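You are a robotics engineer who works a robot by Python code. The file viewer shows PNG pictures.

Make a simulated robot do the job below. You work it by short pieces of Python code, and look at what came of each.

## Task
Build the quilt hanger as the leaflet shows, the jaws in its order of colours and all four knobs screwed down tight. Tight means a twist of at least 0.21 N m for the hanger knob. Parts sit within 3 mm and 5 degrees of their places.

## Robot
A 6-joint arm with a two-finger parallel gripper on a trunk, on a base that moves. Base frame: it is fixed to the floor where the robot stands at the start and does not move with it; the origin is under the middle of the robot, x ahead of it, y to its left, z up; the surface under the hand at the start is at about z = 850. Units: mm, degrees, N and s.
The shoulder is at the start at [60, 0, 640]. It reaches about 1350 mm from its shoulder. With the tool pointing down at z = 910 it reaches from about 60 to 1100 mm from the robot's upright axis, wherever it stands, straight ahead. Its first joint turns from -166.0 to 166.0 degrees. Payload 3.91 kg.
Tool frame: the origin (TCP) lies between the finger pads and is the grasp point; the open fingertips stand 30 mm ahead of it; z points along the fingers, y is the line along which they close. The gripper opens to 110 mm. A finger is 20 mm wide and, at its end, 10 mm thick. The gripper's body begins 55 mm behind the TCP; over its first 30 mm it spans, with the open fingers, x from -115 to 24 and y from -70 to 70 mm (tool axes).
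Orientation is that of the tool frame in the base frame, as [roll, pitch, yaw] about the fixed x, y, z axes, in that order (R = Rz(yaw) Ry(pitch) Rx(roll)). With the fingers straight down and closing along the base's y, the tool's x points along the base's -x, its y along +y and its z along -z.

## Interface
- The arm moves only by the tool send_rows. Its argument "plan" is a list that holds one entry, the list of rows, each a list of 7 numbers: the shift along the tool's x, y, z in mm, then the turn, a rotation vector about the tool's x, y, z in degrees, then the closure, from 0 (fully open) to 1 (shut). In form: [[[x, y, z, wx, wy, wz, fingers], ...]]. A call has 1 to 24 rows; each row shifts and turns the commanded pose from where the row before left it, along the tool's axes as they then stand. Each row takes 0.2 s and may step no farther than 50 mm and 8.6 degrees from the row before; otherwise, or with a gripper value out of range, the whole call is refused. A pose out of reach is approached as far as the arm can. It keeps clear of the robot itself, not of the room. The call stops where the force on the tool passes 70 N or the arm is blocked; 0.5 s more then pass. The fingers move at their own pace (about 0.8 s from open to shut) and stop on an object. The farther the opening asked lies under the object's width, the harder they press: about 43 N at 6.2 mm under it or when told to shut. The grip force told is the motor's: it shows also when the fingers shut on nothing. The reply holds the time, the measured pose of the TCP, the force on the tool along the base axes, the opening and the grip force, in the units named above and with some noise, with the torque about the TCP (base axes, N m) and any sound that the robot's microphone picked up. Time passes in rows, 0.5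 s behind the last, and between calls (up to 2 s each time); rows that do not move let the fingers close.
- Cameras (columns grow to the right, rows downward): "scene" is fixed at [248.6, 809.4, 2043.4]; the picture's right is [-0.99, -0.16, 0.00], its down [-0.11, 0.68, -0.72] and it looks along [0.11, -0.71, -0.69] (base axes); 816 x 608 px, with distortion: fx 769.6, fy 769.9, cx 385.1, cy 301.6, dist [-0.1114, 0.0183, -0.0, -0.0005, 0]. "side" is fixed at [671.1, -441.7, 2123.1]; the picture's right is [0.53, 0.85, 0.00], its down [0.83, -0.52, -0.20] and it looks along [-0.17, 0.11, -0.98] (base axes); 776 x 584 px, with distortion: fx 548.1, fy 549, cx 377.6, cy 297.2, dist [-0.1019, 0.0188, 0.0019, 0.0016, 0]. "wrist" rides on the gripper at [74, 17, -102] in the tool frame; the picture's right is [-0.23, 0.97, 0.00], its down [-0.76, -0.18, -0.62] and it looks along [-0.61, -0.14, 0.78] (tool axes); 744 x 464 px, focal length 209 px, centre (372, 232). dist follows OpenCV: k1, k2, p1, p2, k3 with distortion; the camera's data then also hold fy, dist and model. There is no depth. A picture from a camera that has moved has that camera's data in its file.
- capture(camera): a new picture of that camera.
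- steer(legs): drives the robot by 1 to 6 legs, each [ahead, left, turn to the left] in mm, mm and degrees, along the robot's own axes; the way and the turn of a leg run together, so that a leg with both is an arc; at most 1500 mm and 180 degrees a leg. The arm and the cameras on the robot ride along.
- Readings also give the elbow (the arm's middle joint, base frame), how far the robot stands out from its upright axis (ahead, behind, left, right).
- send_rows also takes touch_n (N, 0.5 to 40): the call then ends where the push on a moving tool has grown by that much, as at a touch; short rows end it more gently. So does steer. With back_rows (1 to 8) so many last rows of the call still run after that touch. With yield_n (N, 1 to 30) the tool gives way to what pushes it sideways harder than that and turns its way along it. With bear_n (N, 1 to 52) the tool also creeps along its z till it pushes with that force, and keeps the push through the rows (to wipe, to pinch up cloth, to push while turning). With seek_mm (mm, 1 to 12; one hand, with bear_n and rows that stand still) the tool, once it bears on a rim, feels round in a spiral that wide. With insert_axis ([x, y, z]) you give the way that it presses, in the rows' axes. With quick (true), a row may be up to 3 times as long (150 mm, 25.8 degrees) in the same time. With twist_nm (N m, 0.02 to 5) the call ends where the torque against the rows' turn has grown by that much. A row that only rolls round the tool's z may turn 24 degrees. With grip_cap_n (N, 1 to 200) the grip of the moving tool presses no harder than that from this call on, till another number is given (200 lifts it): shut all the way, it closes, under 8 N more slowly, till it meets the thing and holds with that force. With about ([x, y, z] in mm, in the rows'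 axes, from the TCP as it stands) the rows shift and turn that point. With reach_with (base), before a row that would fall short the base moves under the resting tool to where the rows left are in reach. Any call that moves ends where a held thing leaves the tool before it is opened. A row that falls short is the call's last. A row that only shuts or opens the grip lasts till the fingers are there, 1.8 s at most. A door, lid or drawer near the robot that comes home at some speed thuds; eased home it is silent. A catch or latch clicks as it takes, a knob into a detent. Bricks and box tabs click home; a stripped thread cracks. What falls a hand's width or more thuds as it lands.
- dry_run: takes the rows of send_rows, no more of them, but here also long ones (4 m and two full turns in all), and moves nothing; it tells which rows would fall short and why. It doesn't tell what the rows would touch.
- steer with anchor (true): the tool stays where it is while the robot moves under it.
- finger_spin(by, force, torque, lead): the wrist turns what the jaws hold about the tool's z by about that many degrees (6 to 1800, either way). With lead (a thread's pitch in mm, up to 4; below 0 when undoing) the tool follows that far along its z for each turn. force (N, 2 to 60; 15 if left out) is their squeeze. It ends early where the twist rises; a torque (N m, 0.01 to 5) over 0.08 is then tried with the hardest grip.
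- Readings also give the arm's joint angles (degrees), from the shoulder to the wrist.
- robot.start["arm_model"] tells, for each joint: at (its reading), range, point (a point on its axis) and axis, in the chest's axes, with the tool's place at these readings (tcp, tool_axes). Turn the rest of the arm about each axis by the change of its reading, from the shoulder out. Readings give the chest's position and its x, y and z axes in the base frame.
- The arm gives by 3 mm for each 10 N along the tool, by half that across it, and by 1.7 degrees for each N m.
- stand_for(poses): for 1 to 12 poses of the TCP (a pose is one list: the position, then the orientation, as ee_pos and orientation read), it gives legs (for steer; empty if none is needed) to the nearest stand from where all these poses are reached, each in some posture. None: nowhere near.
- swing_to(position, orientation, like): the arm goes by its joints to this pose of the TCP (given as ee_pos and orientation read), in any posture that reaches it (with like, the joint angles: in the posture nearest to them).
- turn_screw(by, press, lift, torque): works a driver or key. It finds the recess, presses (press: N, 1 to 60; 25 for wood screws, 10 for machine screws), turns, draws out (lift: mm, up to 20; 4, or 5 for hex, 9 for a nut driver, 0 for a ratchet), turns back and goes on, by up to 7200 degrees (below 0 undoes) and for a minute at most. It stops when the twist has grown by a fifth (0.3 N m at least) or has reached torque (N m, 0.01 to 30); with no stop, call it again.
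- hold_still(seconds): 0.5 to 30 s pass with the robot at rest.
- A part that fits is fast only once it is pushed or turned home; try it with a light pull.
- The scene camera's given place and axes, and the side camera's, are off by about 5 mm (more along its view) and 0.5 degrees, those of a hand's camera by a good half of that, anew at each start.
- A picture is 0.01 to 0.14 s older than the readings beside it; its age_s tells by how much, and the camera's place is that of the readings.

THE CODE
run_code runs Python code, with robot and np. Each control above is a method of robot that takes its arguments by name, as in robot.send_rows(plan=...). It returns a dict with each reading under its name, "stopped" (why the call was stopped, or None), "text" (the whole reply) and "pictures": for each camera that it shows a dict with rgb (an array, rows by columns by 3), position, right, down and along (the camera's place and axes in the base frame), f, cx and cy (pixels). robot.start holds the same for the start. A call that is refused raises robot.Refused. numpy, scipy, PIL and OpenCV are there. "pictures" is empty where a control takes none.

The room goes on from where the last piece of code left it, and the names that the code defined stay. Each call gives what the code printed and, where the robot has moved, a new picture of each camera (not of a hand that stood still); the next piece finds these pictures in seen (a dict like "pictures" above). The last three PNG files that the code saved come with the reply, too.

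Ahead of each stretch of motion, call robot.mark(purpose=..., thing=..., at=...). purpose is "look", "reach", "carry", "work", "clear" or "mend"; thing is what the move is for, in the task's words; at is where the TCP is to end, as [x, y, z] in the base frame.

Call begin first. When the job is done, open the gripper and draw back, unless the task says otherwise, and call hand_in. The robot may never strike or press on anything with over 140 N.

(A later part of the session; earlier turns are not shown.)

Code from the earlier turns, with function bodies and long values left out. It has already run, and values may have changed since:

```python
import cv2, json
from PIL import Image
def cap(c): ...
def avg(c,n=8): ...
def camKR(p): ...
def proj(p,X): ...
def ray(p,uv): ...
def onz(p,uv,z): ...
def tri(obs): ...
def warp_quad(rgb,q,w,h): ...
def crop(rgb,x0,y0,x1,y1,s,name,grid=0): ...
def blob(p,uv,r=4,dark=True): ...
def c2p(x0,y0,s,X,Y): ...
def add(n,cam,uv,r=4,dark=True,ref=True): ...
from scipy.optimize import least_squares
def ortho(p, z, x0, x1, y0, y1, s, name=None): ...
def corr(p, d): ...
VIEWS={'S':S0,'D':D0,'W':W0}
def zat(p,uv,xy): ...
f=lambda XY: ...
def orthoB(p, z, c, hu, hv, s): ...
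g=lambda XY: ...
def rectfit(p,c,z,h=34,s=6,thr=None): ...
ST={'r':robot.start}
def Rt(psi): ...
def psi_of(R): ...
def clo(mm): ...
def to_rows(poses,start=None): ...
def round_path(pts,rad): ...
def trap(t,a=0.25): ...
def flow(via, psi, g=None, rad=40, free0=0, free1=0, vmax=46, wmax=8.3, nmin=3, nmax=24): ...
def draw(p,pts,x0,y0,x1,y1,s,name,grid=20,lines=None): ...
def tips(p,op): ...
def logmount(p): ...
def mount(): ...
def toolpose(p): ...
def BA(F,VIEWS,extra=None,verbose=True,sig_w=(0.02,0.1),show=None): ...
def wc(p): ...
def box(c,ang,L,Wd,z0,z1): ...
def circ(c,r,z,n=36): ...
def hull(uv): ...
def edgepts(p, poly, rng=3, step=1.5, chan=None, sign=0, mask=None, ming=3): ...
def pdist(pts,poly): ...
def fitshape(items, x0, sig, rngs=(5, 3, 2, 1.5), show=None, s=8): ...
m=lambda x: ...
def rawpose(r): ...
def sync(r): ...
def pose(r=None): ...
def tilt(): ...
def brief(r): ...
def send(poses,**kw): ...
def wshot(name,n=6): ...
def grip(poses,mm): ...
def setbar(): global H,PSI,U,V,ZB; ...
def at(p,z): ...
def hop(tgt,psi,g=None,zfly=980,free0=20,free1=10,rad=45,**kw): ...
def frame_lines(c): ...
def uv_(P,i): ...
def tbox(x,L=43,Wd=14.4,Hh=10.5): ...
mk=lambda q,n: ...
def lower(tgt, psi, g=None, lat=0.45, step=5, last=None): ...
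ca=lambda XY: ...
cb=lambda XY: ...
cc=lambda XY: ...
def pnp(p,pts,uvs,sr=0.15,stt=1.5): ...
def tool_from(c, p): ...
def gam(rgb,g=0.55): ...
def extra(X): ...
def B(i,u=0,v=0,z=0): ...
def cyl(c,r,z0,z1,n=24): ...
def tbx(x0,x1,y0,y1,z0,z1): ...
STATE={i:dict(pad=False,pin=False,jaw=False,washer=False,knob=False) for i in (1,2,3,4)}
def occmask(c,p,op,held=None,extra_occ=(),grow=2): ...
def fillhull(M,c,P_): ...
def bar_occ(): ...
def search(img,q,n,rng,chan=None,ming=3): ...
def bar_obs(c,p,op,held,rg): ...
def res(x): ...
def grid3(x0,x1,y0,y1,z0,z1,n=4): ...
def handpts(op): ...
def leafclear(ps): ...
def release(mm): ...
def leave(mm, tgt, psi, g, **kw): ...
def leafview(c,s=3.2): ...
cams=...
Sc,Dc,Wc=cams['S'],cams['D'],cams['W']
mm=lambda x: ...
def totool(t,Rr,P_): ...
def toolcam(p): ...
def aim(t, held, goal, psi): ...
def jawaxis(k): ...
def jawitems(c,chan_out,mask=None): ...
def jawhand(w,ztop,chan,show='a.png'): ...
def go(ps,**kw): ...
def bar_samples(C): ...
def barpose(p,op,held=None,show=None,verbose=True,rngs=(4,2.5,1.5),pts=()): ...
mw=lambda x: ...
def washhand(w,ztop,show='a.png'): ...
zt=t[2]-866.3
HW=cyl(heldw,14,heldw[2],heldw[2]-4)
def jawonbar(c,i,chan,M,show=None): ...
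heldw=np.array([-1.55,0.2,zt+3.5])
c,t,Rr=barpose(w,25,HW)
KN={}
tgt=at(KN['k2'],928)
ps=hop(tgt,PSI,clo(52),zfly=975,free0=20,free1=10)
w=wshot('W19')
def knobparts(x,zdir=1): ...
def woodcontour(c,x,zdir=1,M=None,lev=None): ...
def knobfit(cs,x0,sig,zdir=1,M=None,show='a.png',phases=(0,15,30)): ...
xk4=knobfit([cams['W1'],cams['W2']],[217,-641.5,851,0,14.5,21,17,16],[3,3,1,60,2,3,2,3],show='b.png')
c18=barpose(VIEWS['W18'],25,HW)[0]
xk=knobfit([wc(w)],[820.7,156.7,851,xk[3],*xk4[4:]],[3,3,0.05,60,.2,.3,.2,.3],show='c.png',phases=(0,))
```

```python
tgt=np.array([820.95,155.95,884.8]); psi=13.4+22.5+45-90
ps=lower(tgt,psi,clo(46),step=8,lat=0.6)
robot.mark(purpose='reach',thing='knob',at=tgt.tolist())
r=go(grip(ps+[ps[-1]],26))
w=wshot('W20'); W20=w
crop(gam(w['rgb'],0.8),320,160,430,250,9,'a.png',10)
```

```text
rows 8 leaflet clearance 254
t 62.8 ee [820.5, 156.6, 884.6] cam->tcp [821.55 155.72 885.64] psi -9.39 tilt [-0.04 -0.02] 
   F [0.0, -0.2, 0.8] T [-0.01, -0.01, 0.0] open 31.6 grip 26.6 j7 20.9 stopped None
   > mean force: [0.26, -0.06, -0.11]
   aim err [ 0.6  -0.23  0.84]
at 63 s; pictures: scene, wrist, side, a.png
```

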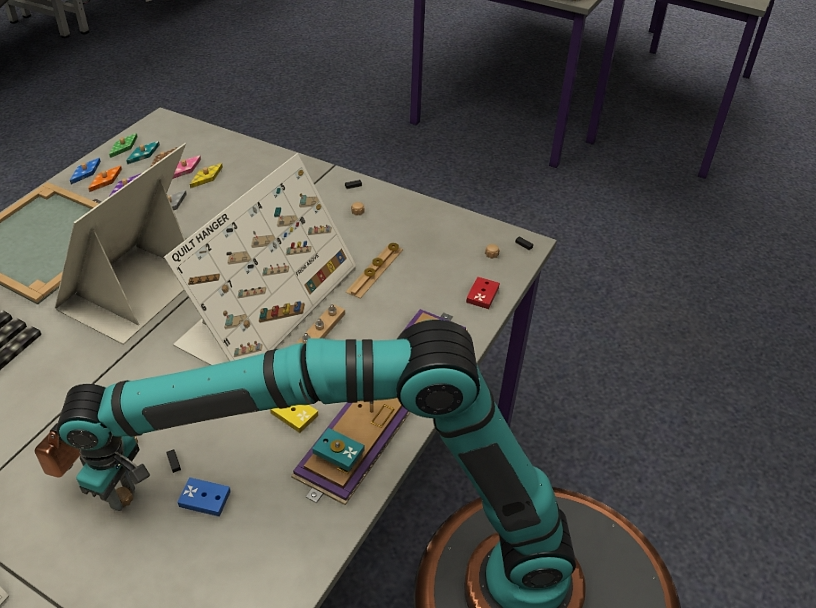

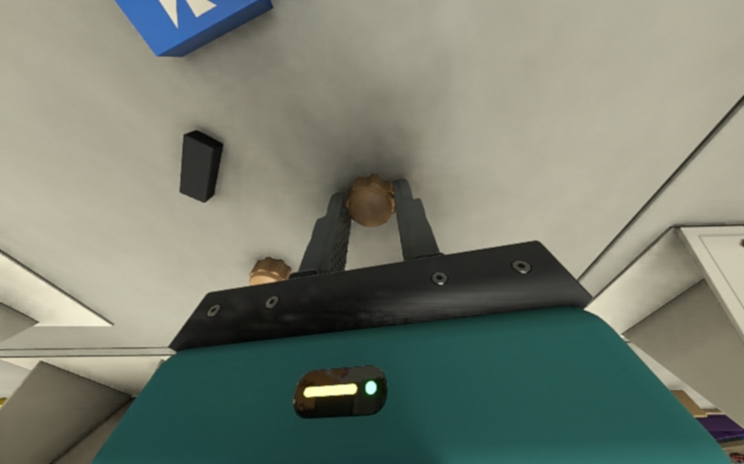

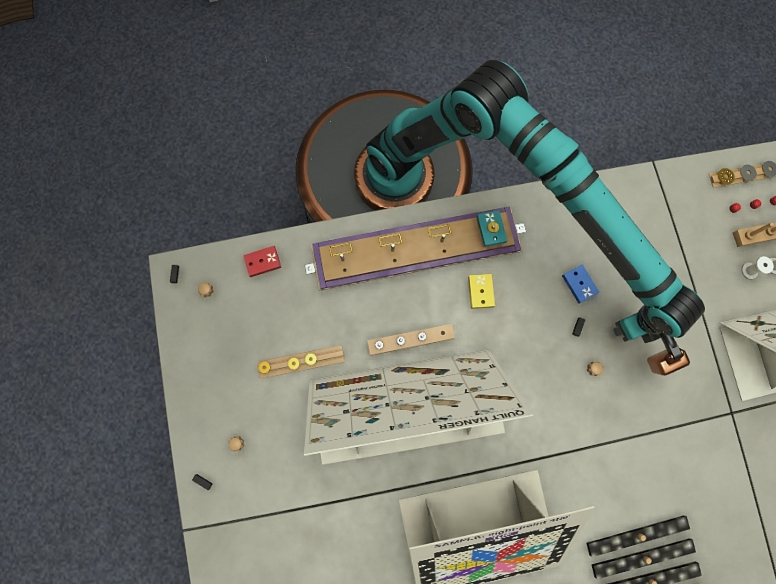

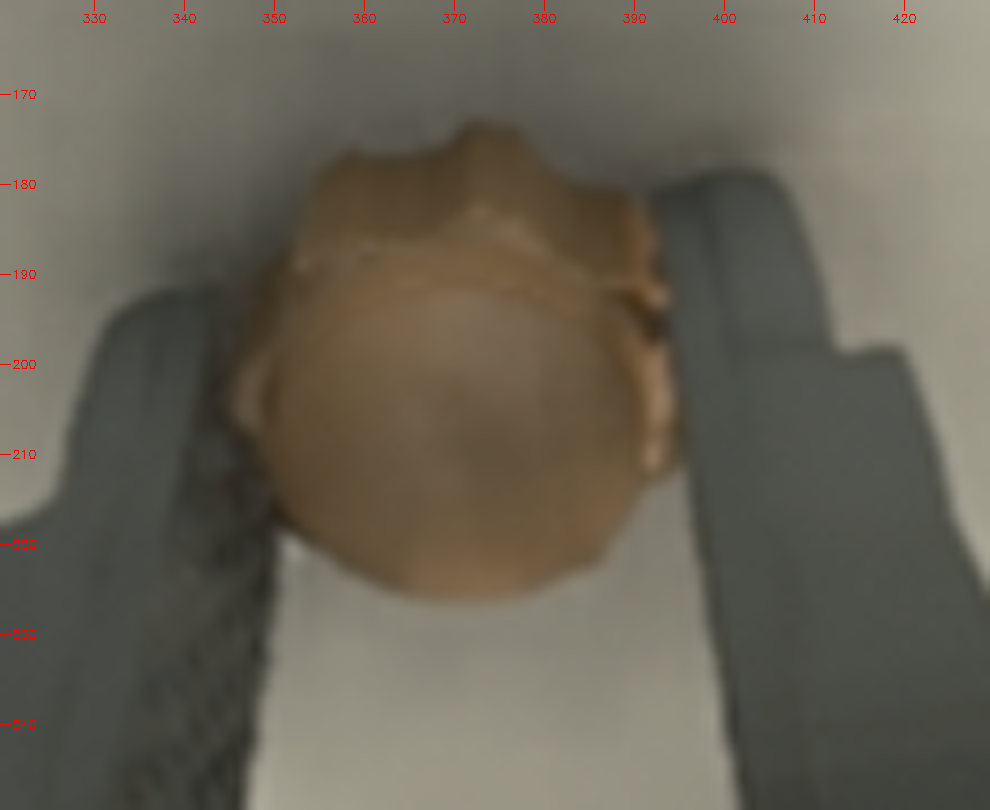

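```python
KD=[14.6,19.3,16.7,15.5]
def knobhand(w,z0,show='a.png'):
    return knobfit([toolcam(w)],[0,0.2,z0,22.5,*KD],[3,0.7,0.02,10,.15,.15,.15,.2],zdir=-1,phases=(0,),show=show)
z0=0.5*(pose()[0][2]+ST['r']['ee_pos'][2]+0.7)-851
xh=knobhand(w,z0)
heldk=np.array([xh[0],xh[1],z0]); psi=PSI
tgt=B(1,-26,0,38+10)-Rt(psi)@heldk; print(tgt)
ps=hop(tgt,psi,zfly=985,free0=20,free1=5)
robot.mark(purpose='carry',thing='knob',at=(tgt-[0,0,10]).tolist())
r=go(ps)
w=wshot('W21'); HK=cyl(heldk,18,heldk[2],heldk[2]-21)
c,t,Rr=barpose(w,31.6,HK,verbose=2); print(uv_(t+Rr@heldk,1))
crop(gam(w['rgb'],0.8),320,150,430,260,9,'c.png',10)
```

```text
knob [ 0.2   0.01 34.47 22.61 14.76 19.08 17.17 15.34] med 0.28
[457.9   11.03 957.6 ]
rows 14 leaflet clearance 183
t 66.7 ee [458.6, 11.3, 956.2] cam->tcp [458.59  11.35 956.35] psi -20.66 tilt [ 0.12 -0.13] 
   F [-0.8, 0.2, 0.0] T [-0.03, 0.01, -0.04] open 31.3 grip 41.9 j7 22.0 stopped None
   aim err [ 0.69  0.32 -1.24]
barpose tcp [458.39  10.82 956.87] vs reading [-0.2  -0.53  0.51] psi -20.57 tilt [ 0.03 -0.1 ] n 425 med 0.09
     near:-0.0 far:-0.0 end1:-0.0 end2:0.1 hole2:0.3 stud2:0.2 shaft2:0.1 stud2:0.2 shaft2:0.3 hole3:0.3 stud3:0.5 shaft3:0.2 stud3:0.2 shaft3:0.1 hole4:0.1 stud4:0.8 shaft4:0.1 stud4:1.0 shaft4:0.3 []
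[-25.4   0.   47.3]
at 67 s; pictures: scene, wrist, side, a.png, c.png
```

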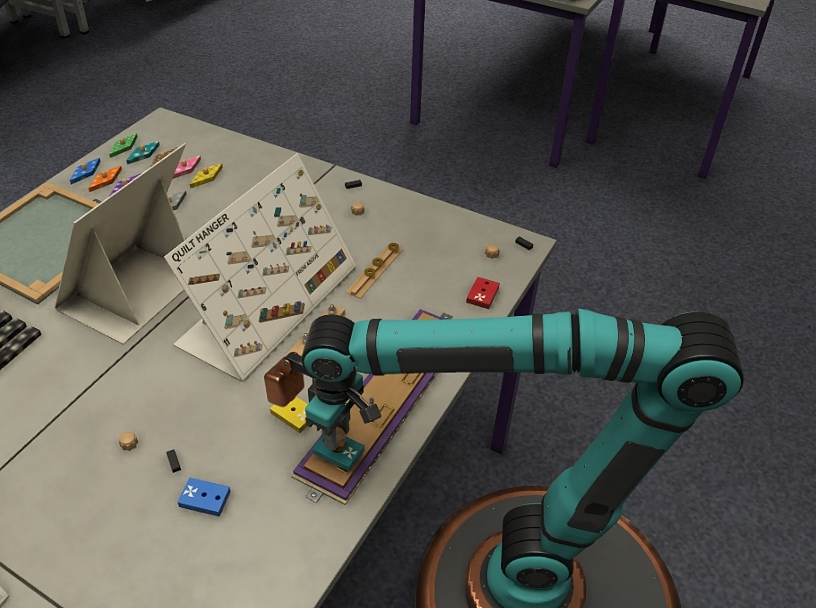

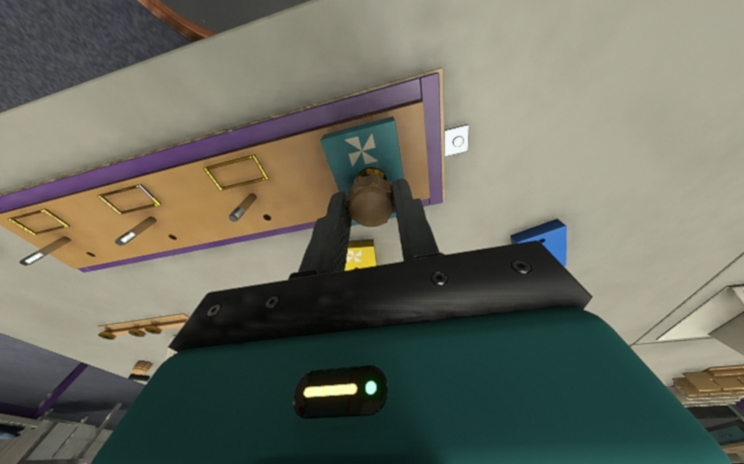

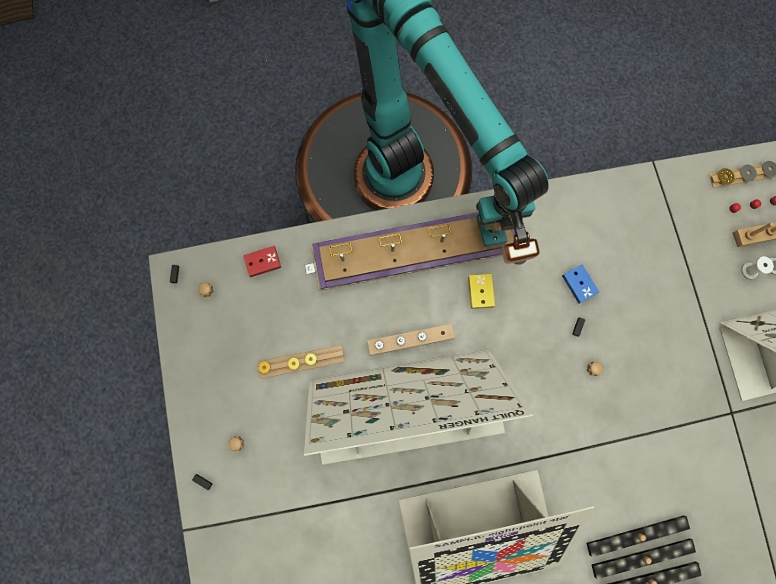

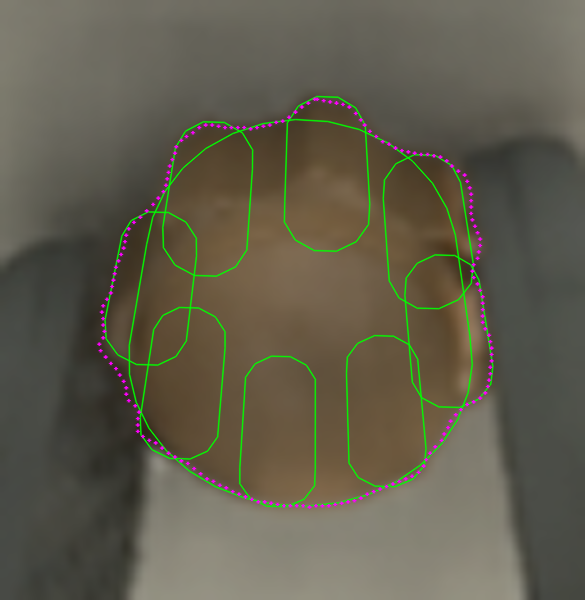

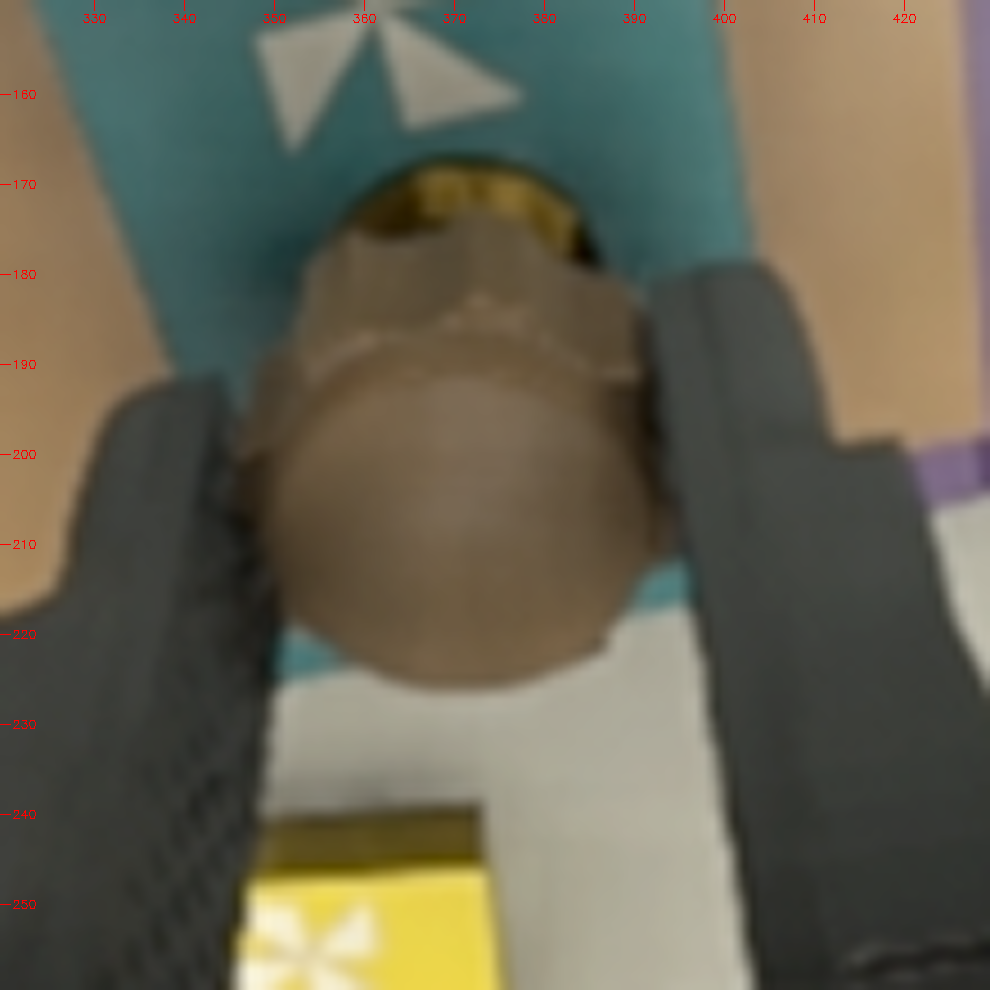

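```python
tgt=aim(t,heldk,B(1,-26,0,31),ST['psi'])
ps=lower(tgt,ST['psi'],lat=0.3,step=2.0)
robot.mark(purpose='carry',thing='knob',at=(tgt+[0,0,5]).tolist())
r=go(ps,touch_n=4)
w=wshot('W22')
c,t,Rr=barpose(w,31.6,HK); print(uv_(t+Rr@heldk,1))
crop(gam(w['rgb'],0.8),320,150,430,260,9,'c.png',10)
S_=avg('scene',8); crop(gam(S_['rgb'],0.8),305,410,375,480,14,'b.png',10)
```

```text
rows 9 leaflet clearance 205
t 68.8 ee [457.5, 11.1, 945.3] cam->tcp [456.7   10.9  945.36] psi -20.49 tilt [-0.01 -0.05] 
   F [0.5, 0.8, 0.2] T [-0.04, -0.04, 0.01] open 31.2 grip 41.7 j7 22.0 stopped stopped in row 8: the force on the tool changed by as much as was asked; the commanded pose now lies on the row's line, as far along as the tool got
   > stopped in row 8: the force on the tool changed by as much as was asked; the commanded pose now lies on the row's line, as far along as the tool got
   aim err [-1.39 -0.66  5.28]
barpose tcp [457.8   11.   946.28] vs reading [1.09 0.09 0.92] psi -20.63 tilt [ 0.03 -0.08] n 411 med 0.08
[-26.   -0.   36.7]
at 69 s; pictures: scene, wrist, side, c.png, b.png
```

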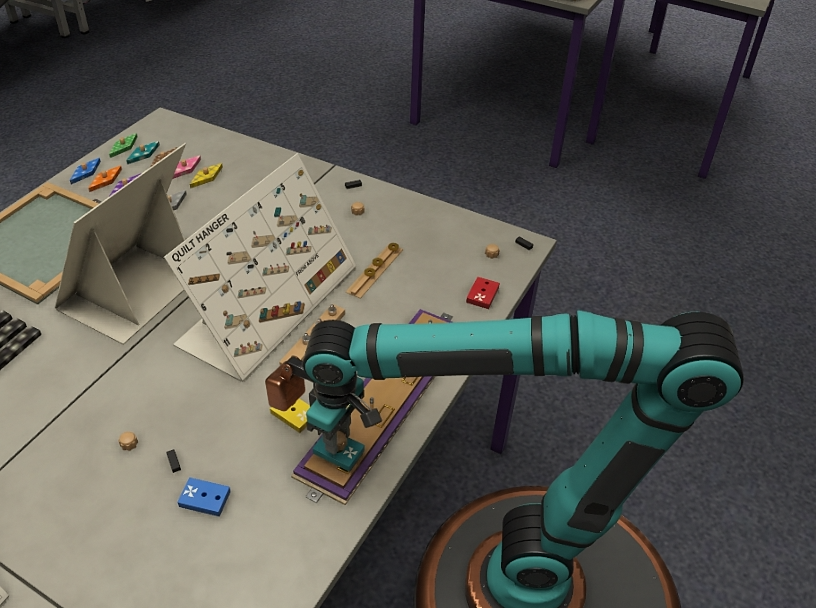

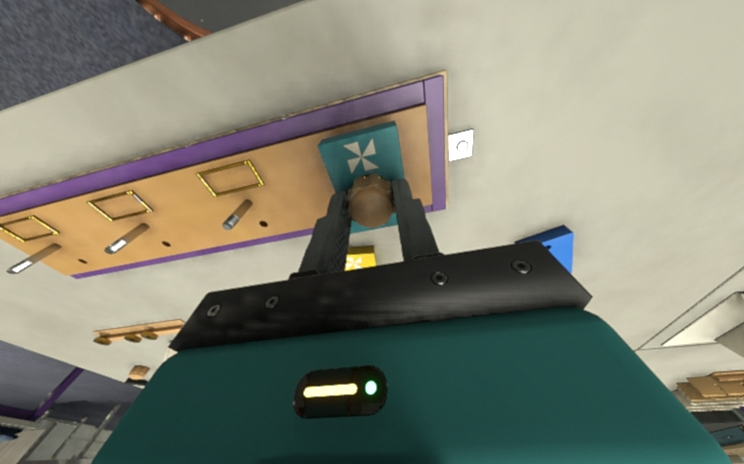

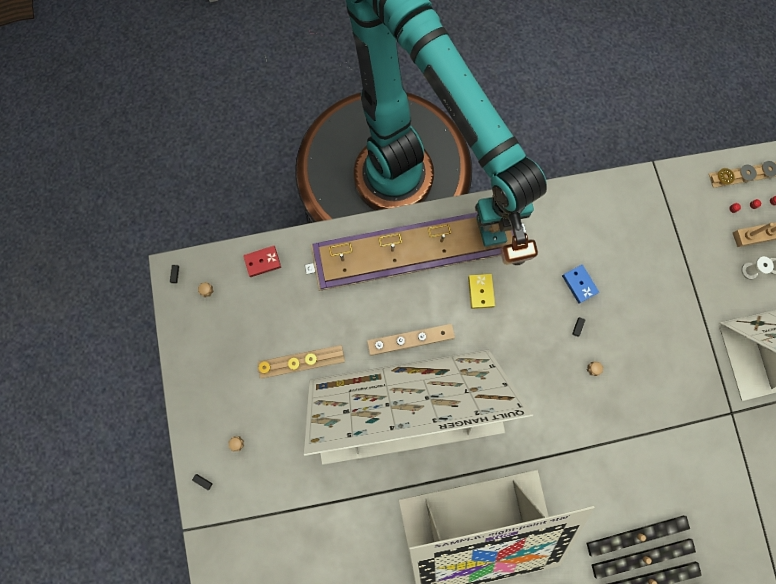

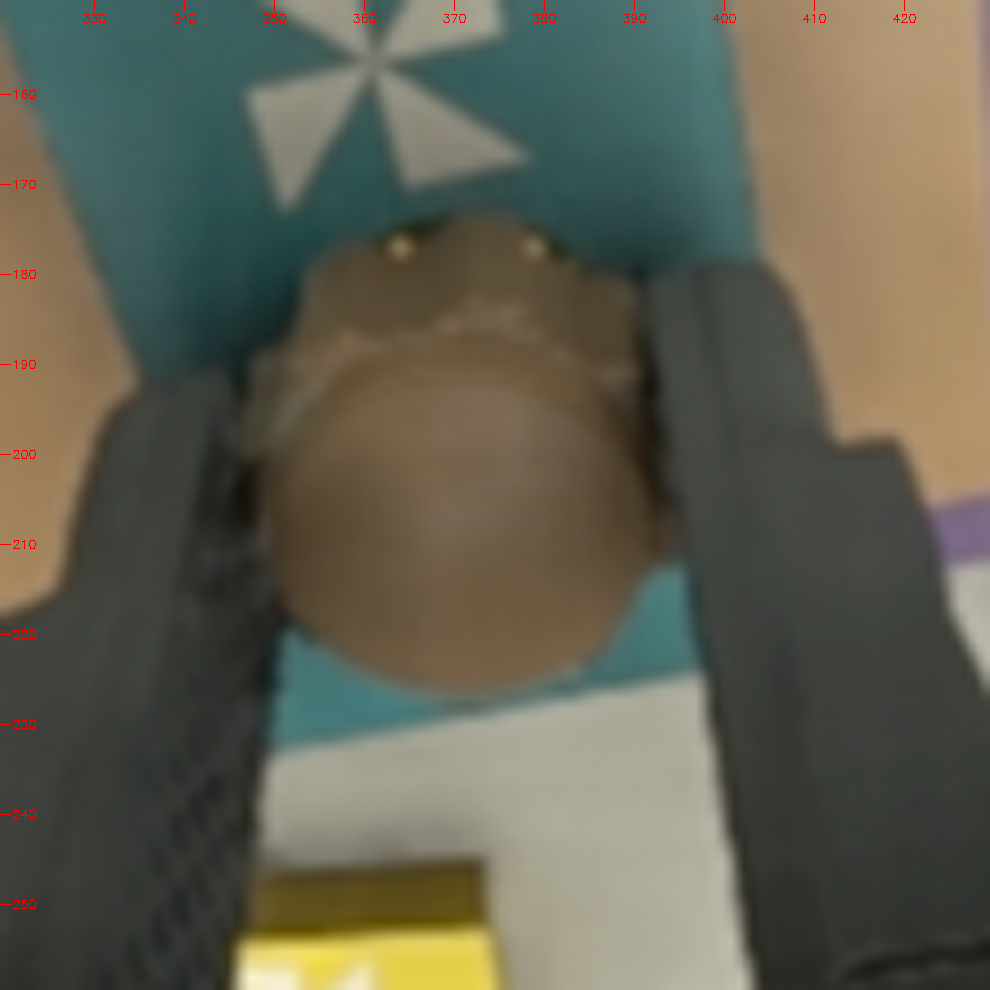

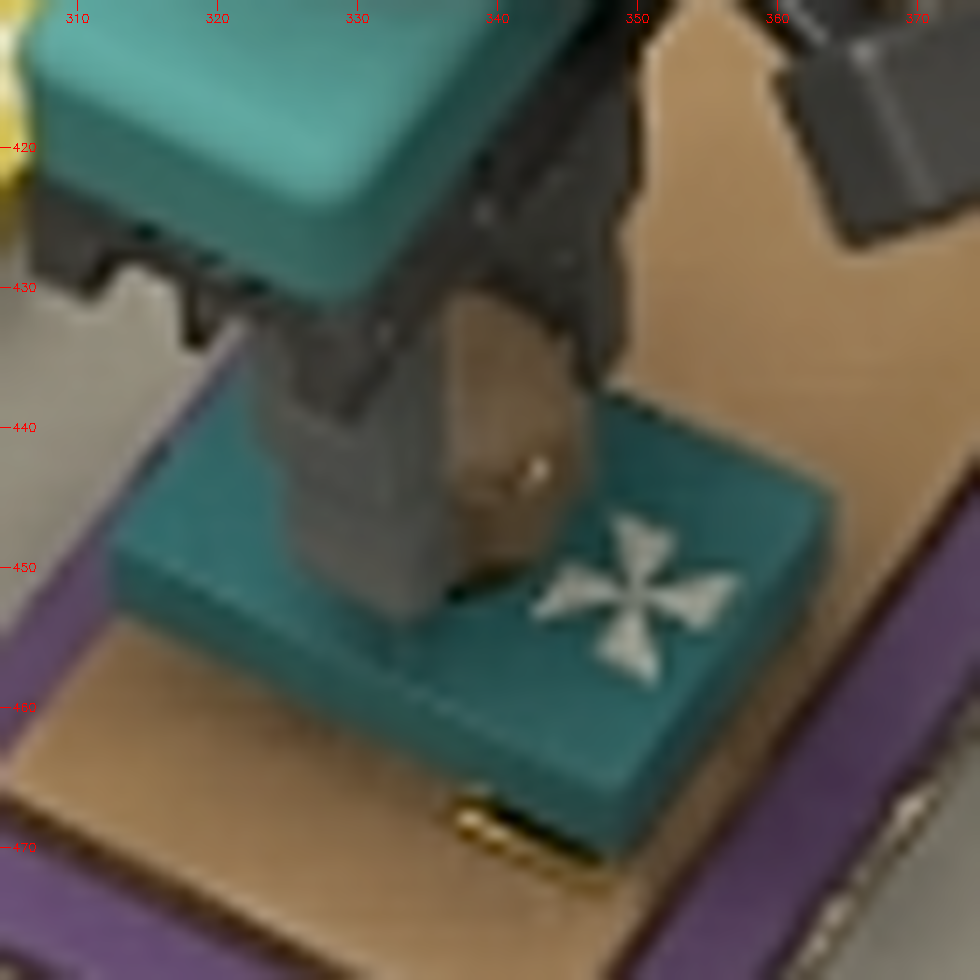

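```python
def raw(rows,dpsi=0,**kw):
    ST['psi_goal']=ST['psi']+dpsi
    r=robot.send_rows(plan=[rows],**kw); ST['g']=rows[-1][6]; sync(r); brief(r); return r
robot.mark(purpose='work',thing='knob',at=pose()[0].tolist())
G=ST['g']
r=raw([[0,0,0,0,0,a,G] for a in (12,20,22,22,22,22,15)],dpsi=-135,bear_n=5,twist_nm=0.15)
w=wshot('W23')
c,t,Rr=barpose(w,31.6,HK); print(uv_(t+Rr@heldk,1))
crop(gam(w['rgb'],0.8),320,150,430,260,9,'c.png',10)
```

```text
t 71.0 ee [459.5, 10.7, 944.7] cam->tcp [457.92  10.62 946.33] psi -155.52 tilt [-0.07 -0.07] 
   F [4.1, 1.5, 4.9] T [-0.01, -0.06, 0.03] open 31.2 grip 41.8 j7 157.1 stopped None
barpose tcp [457.32  10.81 946.  ] vs reading [-0.6   0.19 -0.34] psi -155.64 tilt [-0.03 -0.04] n 224 med 0.08
[-26.1  -0.3  36.4]
at 71 s; pictures: scene, wrist, side, c.png
```

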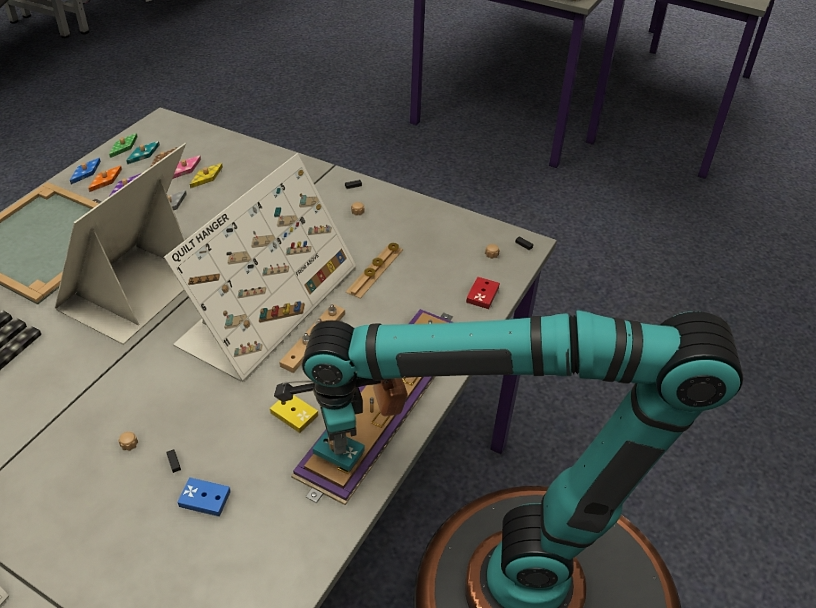

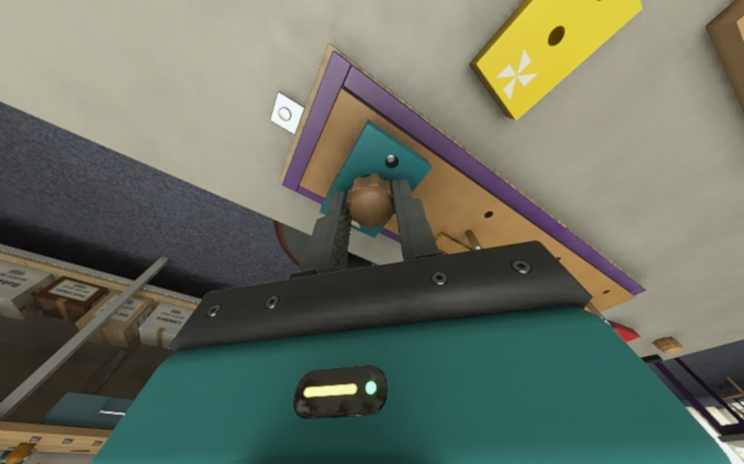

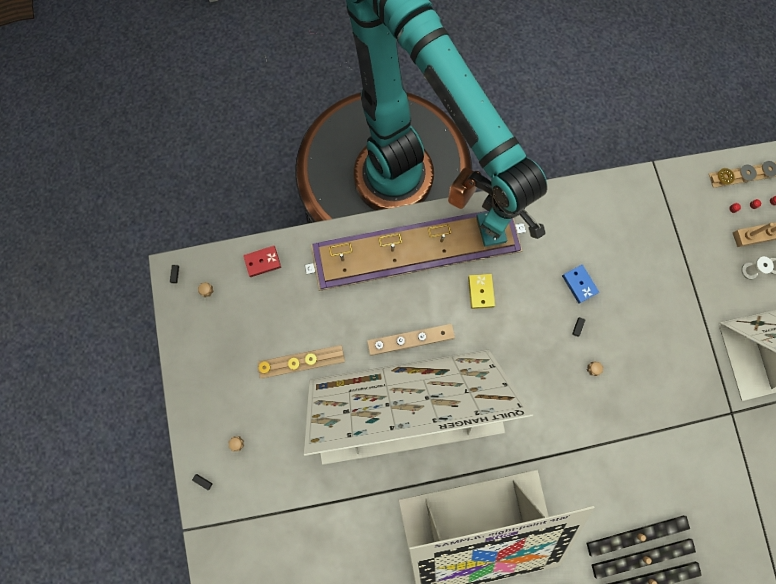

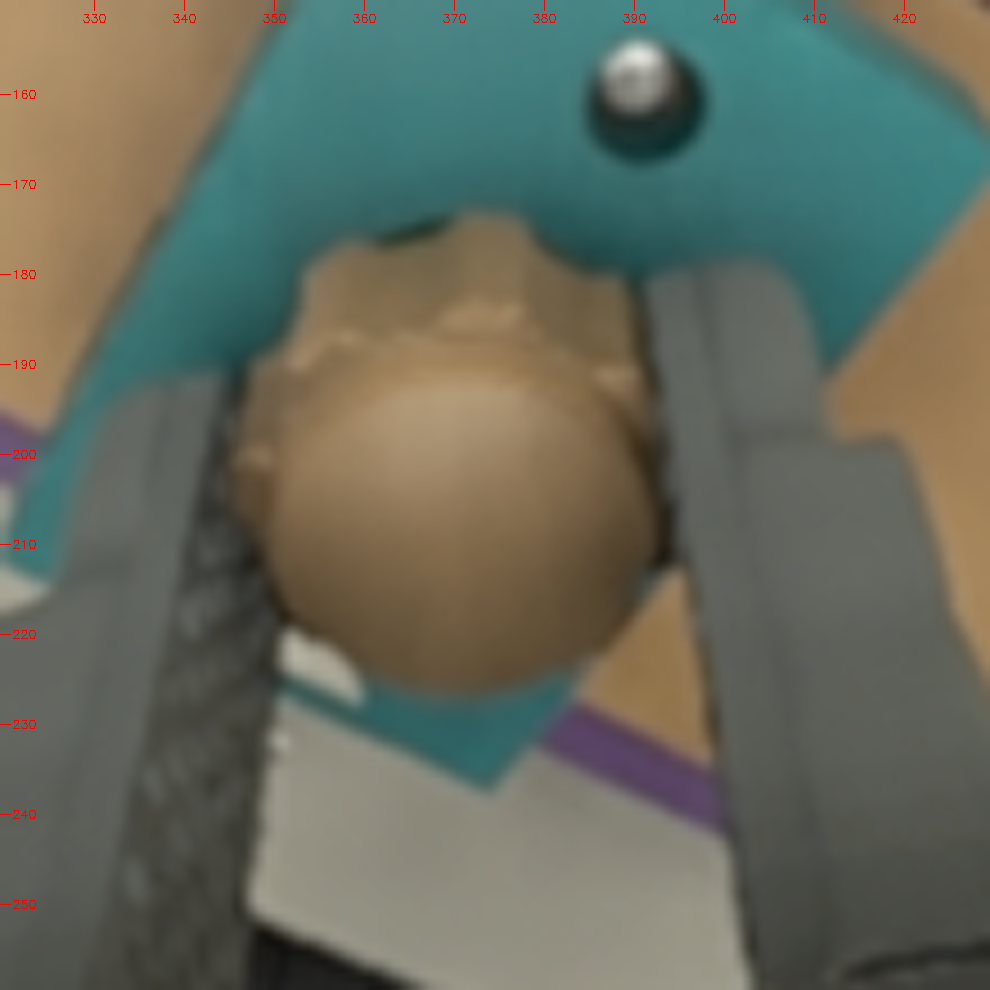

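```python
robot.mark(purpose='work',thing='knob',at=(pose()[0]+[0,0,1]).tolist())
r=raw([[0,0,-1.4,0,0,0,G],[0,0,-1.4,0,0,0,G],[0,0,0,0,0,0,G],[0,0,0,0,0,0,G],[0,0,0,0,0,0,G]])
w=wshot('W24')
c,t,Rr=barpose(w,31.6,HK); print(uv_(t+Rr@heldk,1))
```

```text
t 72.1 ee [459.6, 10.7, 944.7] cam->tcp [458.    10.61 946.3 ] psi -155.48 tilt [-0.09 -0.02] 
   F [-0.5, 0.3, -2.9] T [0.04, -0.05, 0.01] open 31.2 grip 41.8 j7 157.1 stopped None
   > mean force: [0.63, 0.41, -2.69]
barpose tcp [457.41  10.82 945.96] vs reading [-0.58  0.21 -0.34] psi -155.60 tilt [-0.05  0.  ] n 224 med 0.09
[-26.   -0.3  36.4]
at 72 s; pictures: scene, wrist, side
```

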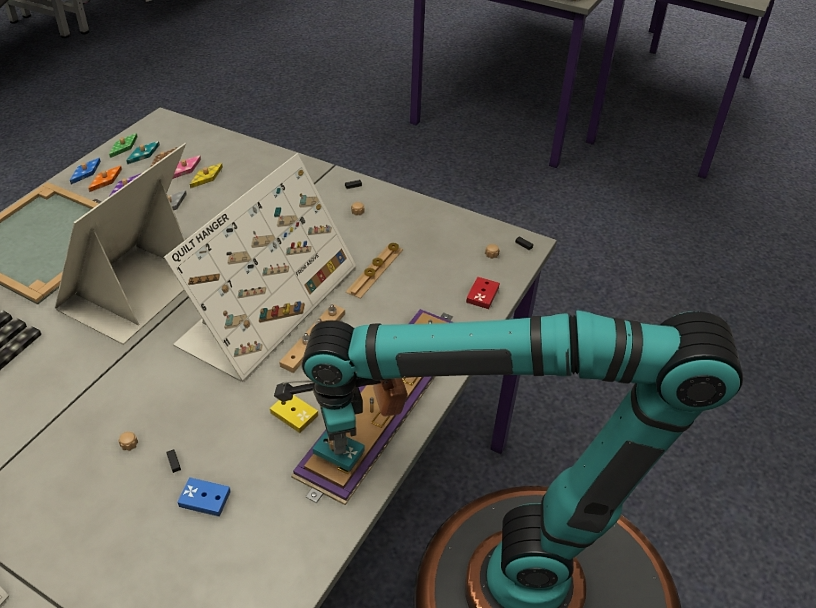

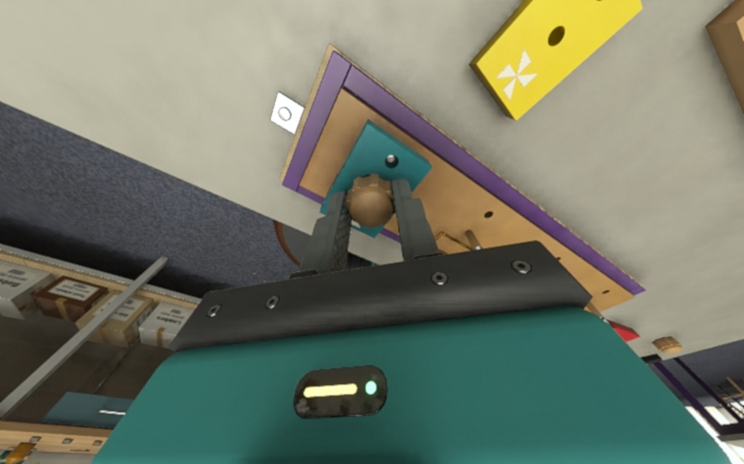

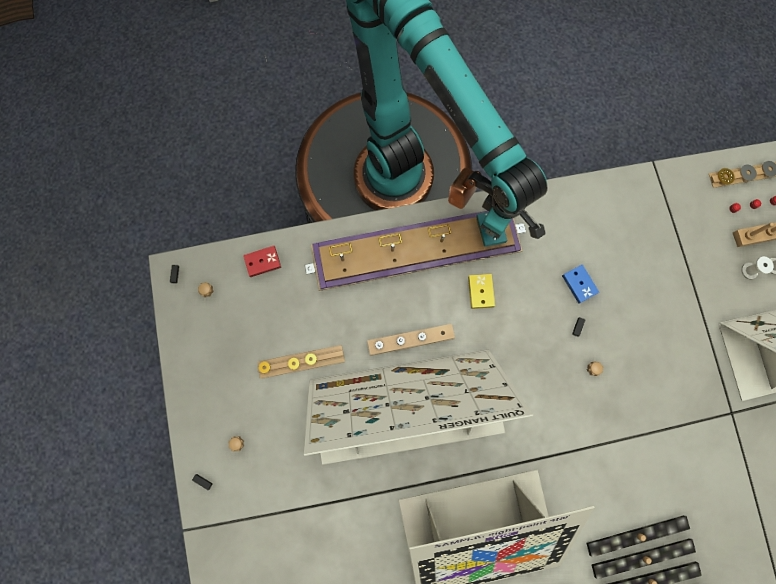

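```python
def spin(**kw):
    r=robot.finger_spin(**kw); ST['psi_goal']=-(r['joint angles'][0]+r['joint angles'][-1]); sync(r); ST['g']=clo(r['opening']); brief(r); return r
robot.mark(purpose='work',thing='knob',at=(pose()[0]-[0,0,4]).tolist())
r=spin(by=1800,force=15,torque=0.32,lead=1.25)
print({k:v for k,v in r.items() if k not in ('text','pictures')})
w=wshot('W25')
c,t,Rr=barpose(w,r['opening'],HK); print(uv_(t+Rr@heldk,1))
crop(gam(w['rgb'],0.8),320,150,430,260,9,'c.png',10)
```

```text
t 132.2 ee [458.5, 10.4, 942.7] cam->tcp [457.77   9.68 943.29] psi -146.36 tilt [-0.09 -0.12] 
   F [0.3, 0.1, -0.1] T [0.03, 0.05, 0.02] open 49.5 grip 0.0 j7 148.0 stopped None
   > mean force: [0.26, -0.06, -0.24]
   > fingers rolled: 890.0
   > strokes: 6
{'stopped': None, 't': 132.2, 'ee_pos': [458.5, 10.4, 942.7], 'orientation': [179.8, 0.0, 33.6], 'contact_force': [0.3, 0.1, -0.1], 'mean force': [0.26, -0.06, -0.24], 'ft_torque': [0.03, 0.05, 0.02], 'opening': 49.5, 'grip_force': 0.0, 'joint angles': [-1.6, -18.9, 0.0, 120.7, -0.1, 78.0, 148.0], 'elbow': [-87.1, -5.3, 1217.7], 'robot x, y, heading': [-3.7, 0.5, 0.1], 'stands out': [554.0, 305.0, 305.0, 305.0], 'chest position': [61.4, 0.0, 639.0], 'chest axes': [[1.0, 0.0, -0.0014], [0.0, 1.0, 0.0], [0.0014, 0.0, 1.0]], 'fingers rolled': 890.0, 'strokes': 6}
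barpose tcp [457.18  10.52 943.74] vs reading [-0.59  0.84  0.45] psi -146.34 tilt [-0.09 -0.1 ] n 113 med 0.08
[-26.1  -0.6  34.1]
at 132 s; pictures: scene, wrist, side, c.png
```

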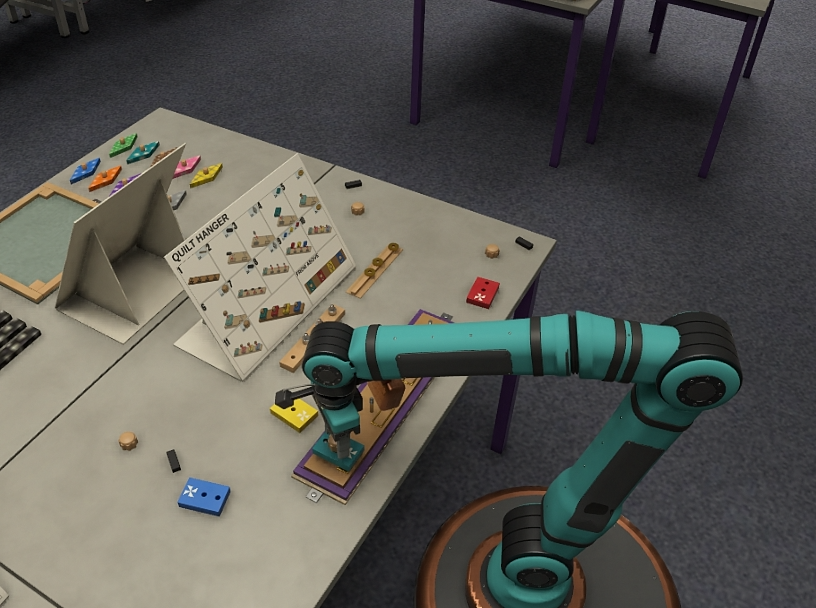

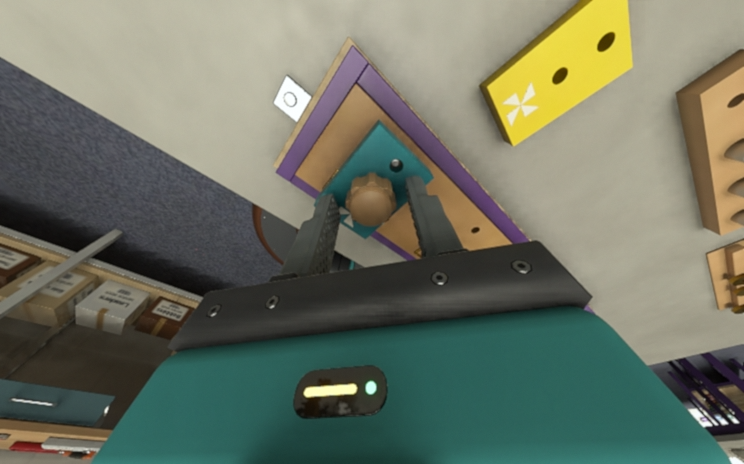

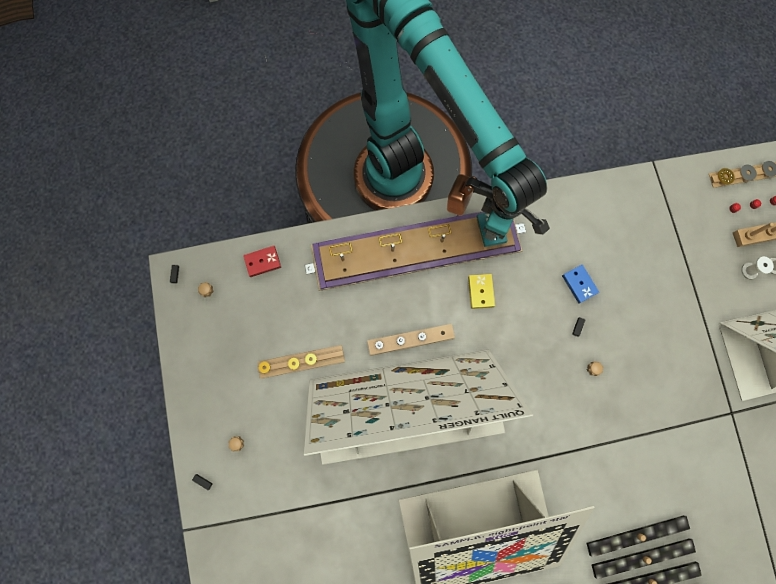

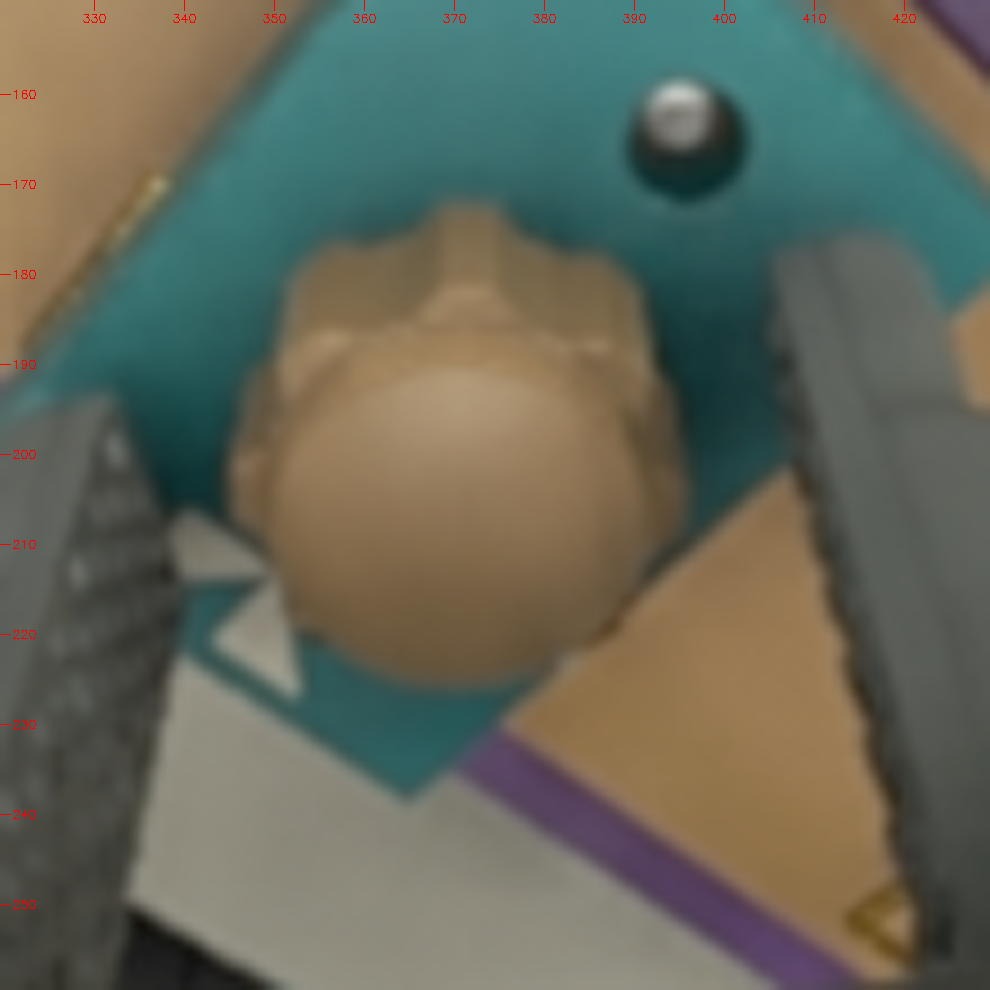

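```python
robot.mark(purpose='work',thing='knob',at=(pose()[0]-[0,0,1.5]).tolist())
r=spin(by=900,force=15,torque=0.32,lead=1.25)
w=wshot('W26')
c,t,Rr=barpose(w,r['opening'],HK); print(uv_(t+Rr@heldk,1))
crop(gam(w['rgb'],0.8),320,150,430,260,9,'c.png',10)
```

```text
t 191.5 ee [459.3, 11.6, 941.1] cam->tcp [458.34  10.54 941.59] psi -115.10 tilt [ 0.37 -0.15] 
   F [0.3, 0.4, 0.0] T [0.01, -0.02, 0.03] open 48.8 grip 0.1 j7 116.3 stopped the twist at the wrist rose to the torque asked for
   > mean force: [0.07, 0.11, -0.36]
   > fingers rolled: 686.0
   > strokes: 6
   > stopped: the twist at the wrist rose to the torque asked for
barpose tcp [457.59  10.89 941.95] vs reading [-0.75  0.35  0.36] psi -115.09 tilt [ 0.38 -0.13] n 57 med 0.08
[-26.    0.2  32.4]
at 192 s; pictures: scene, wrist, side, c.png
```

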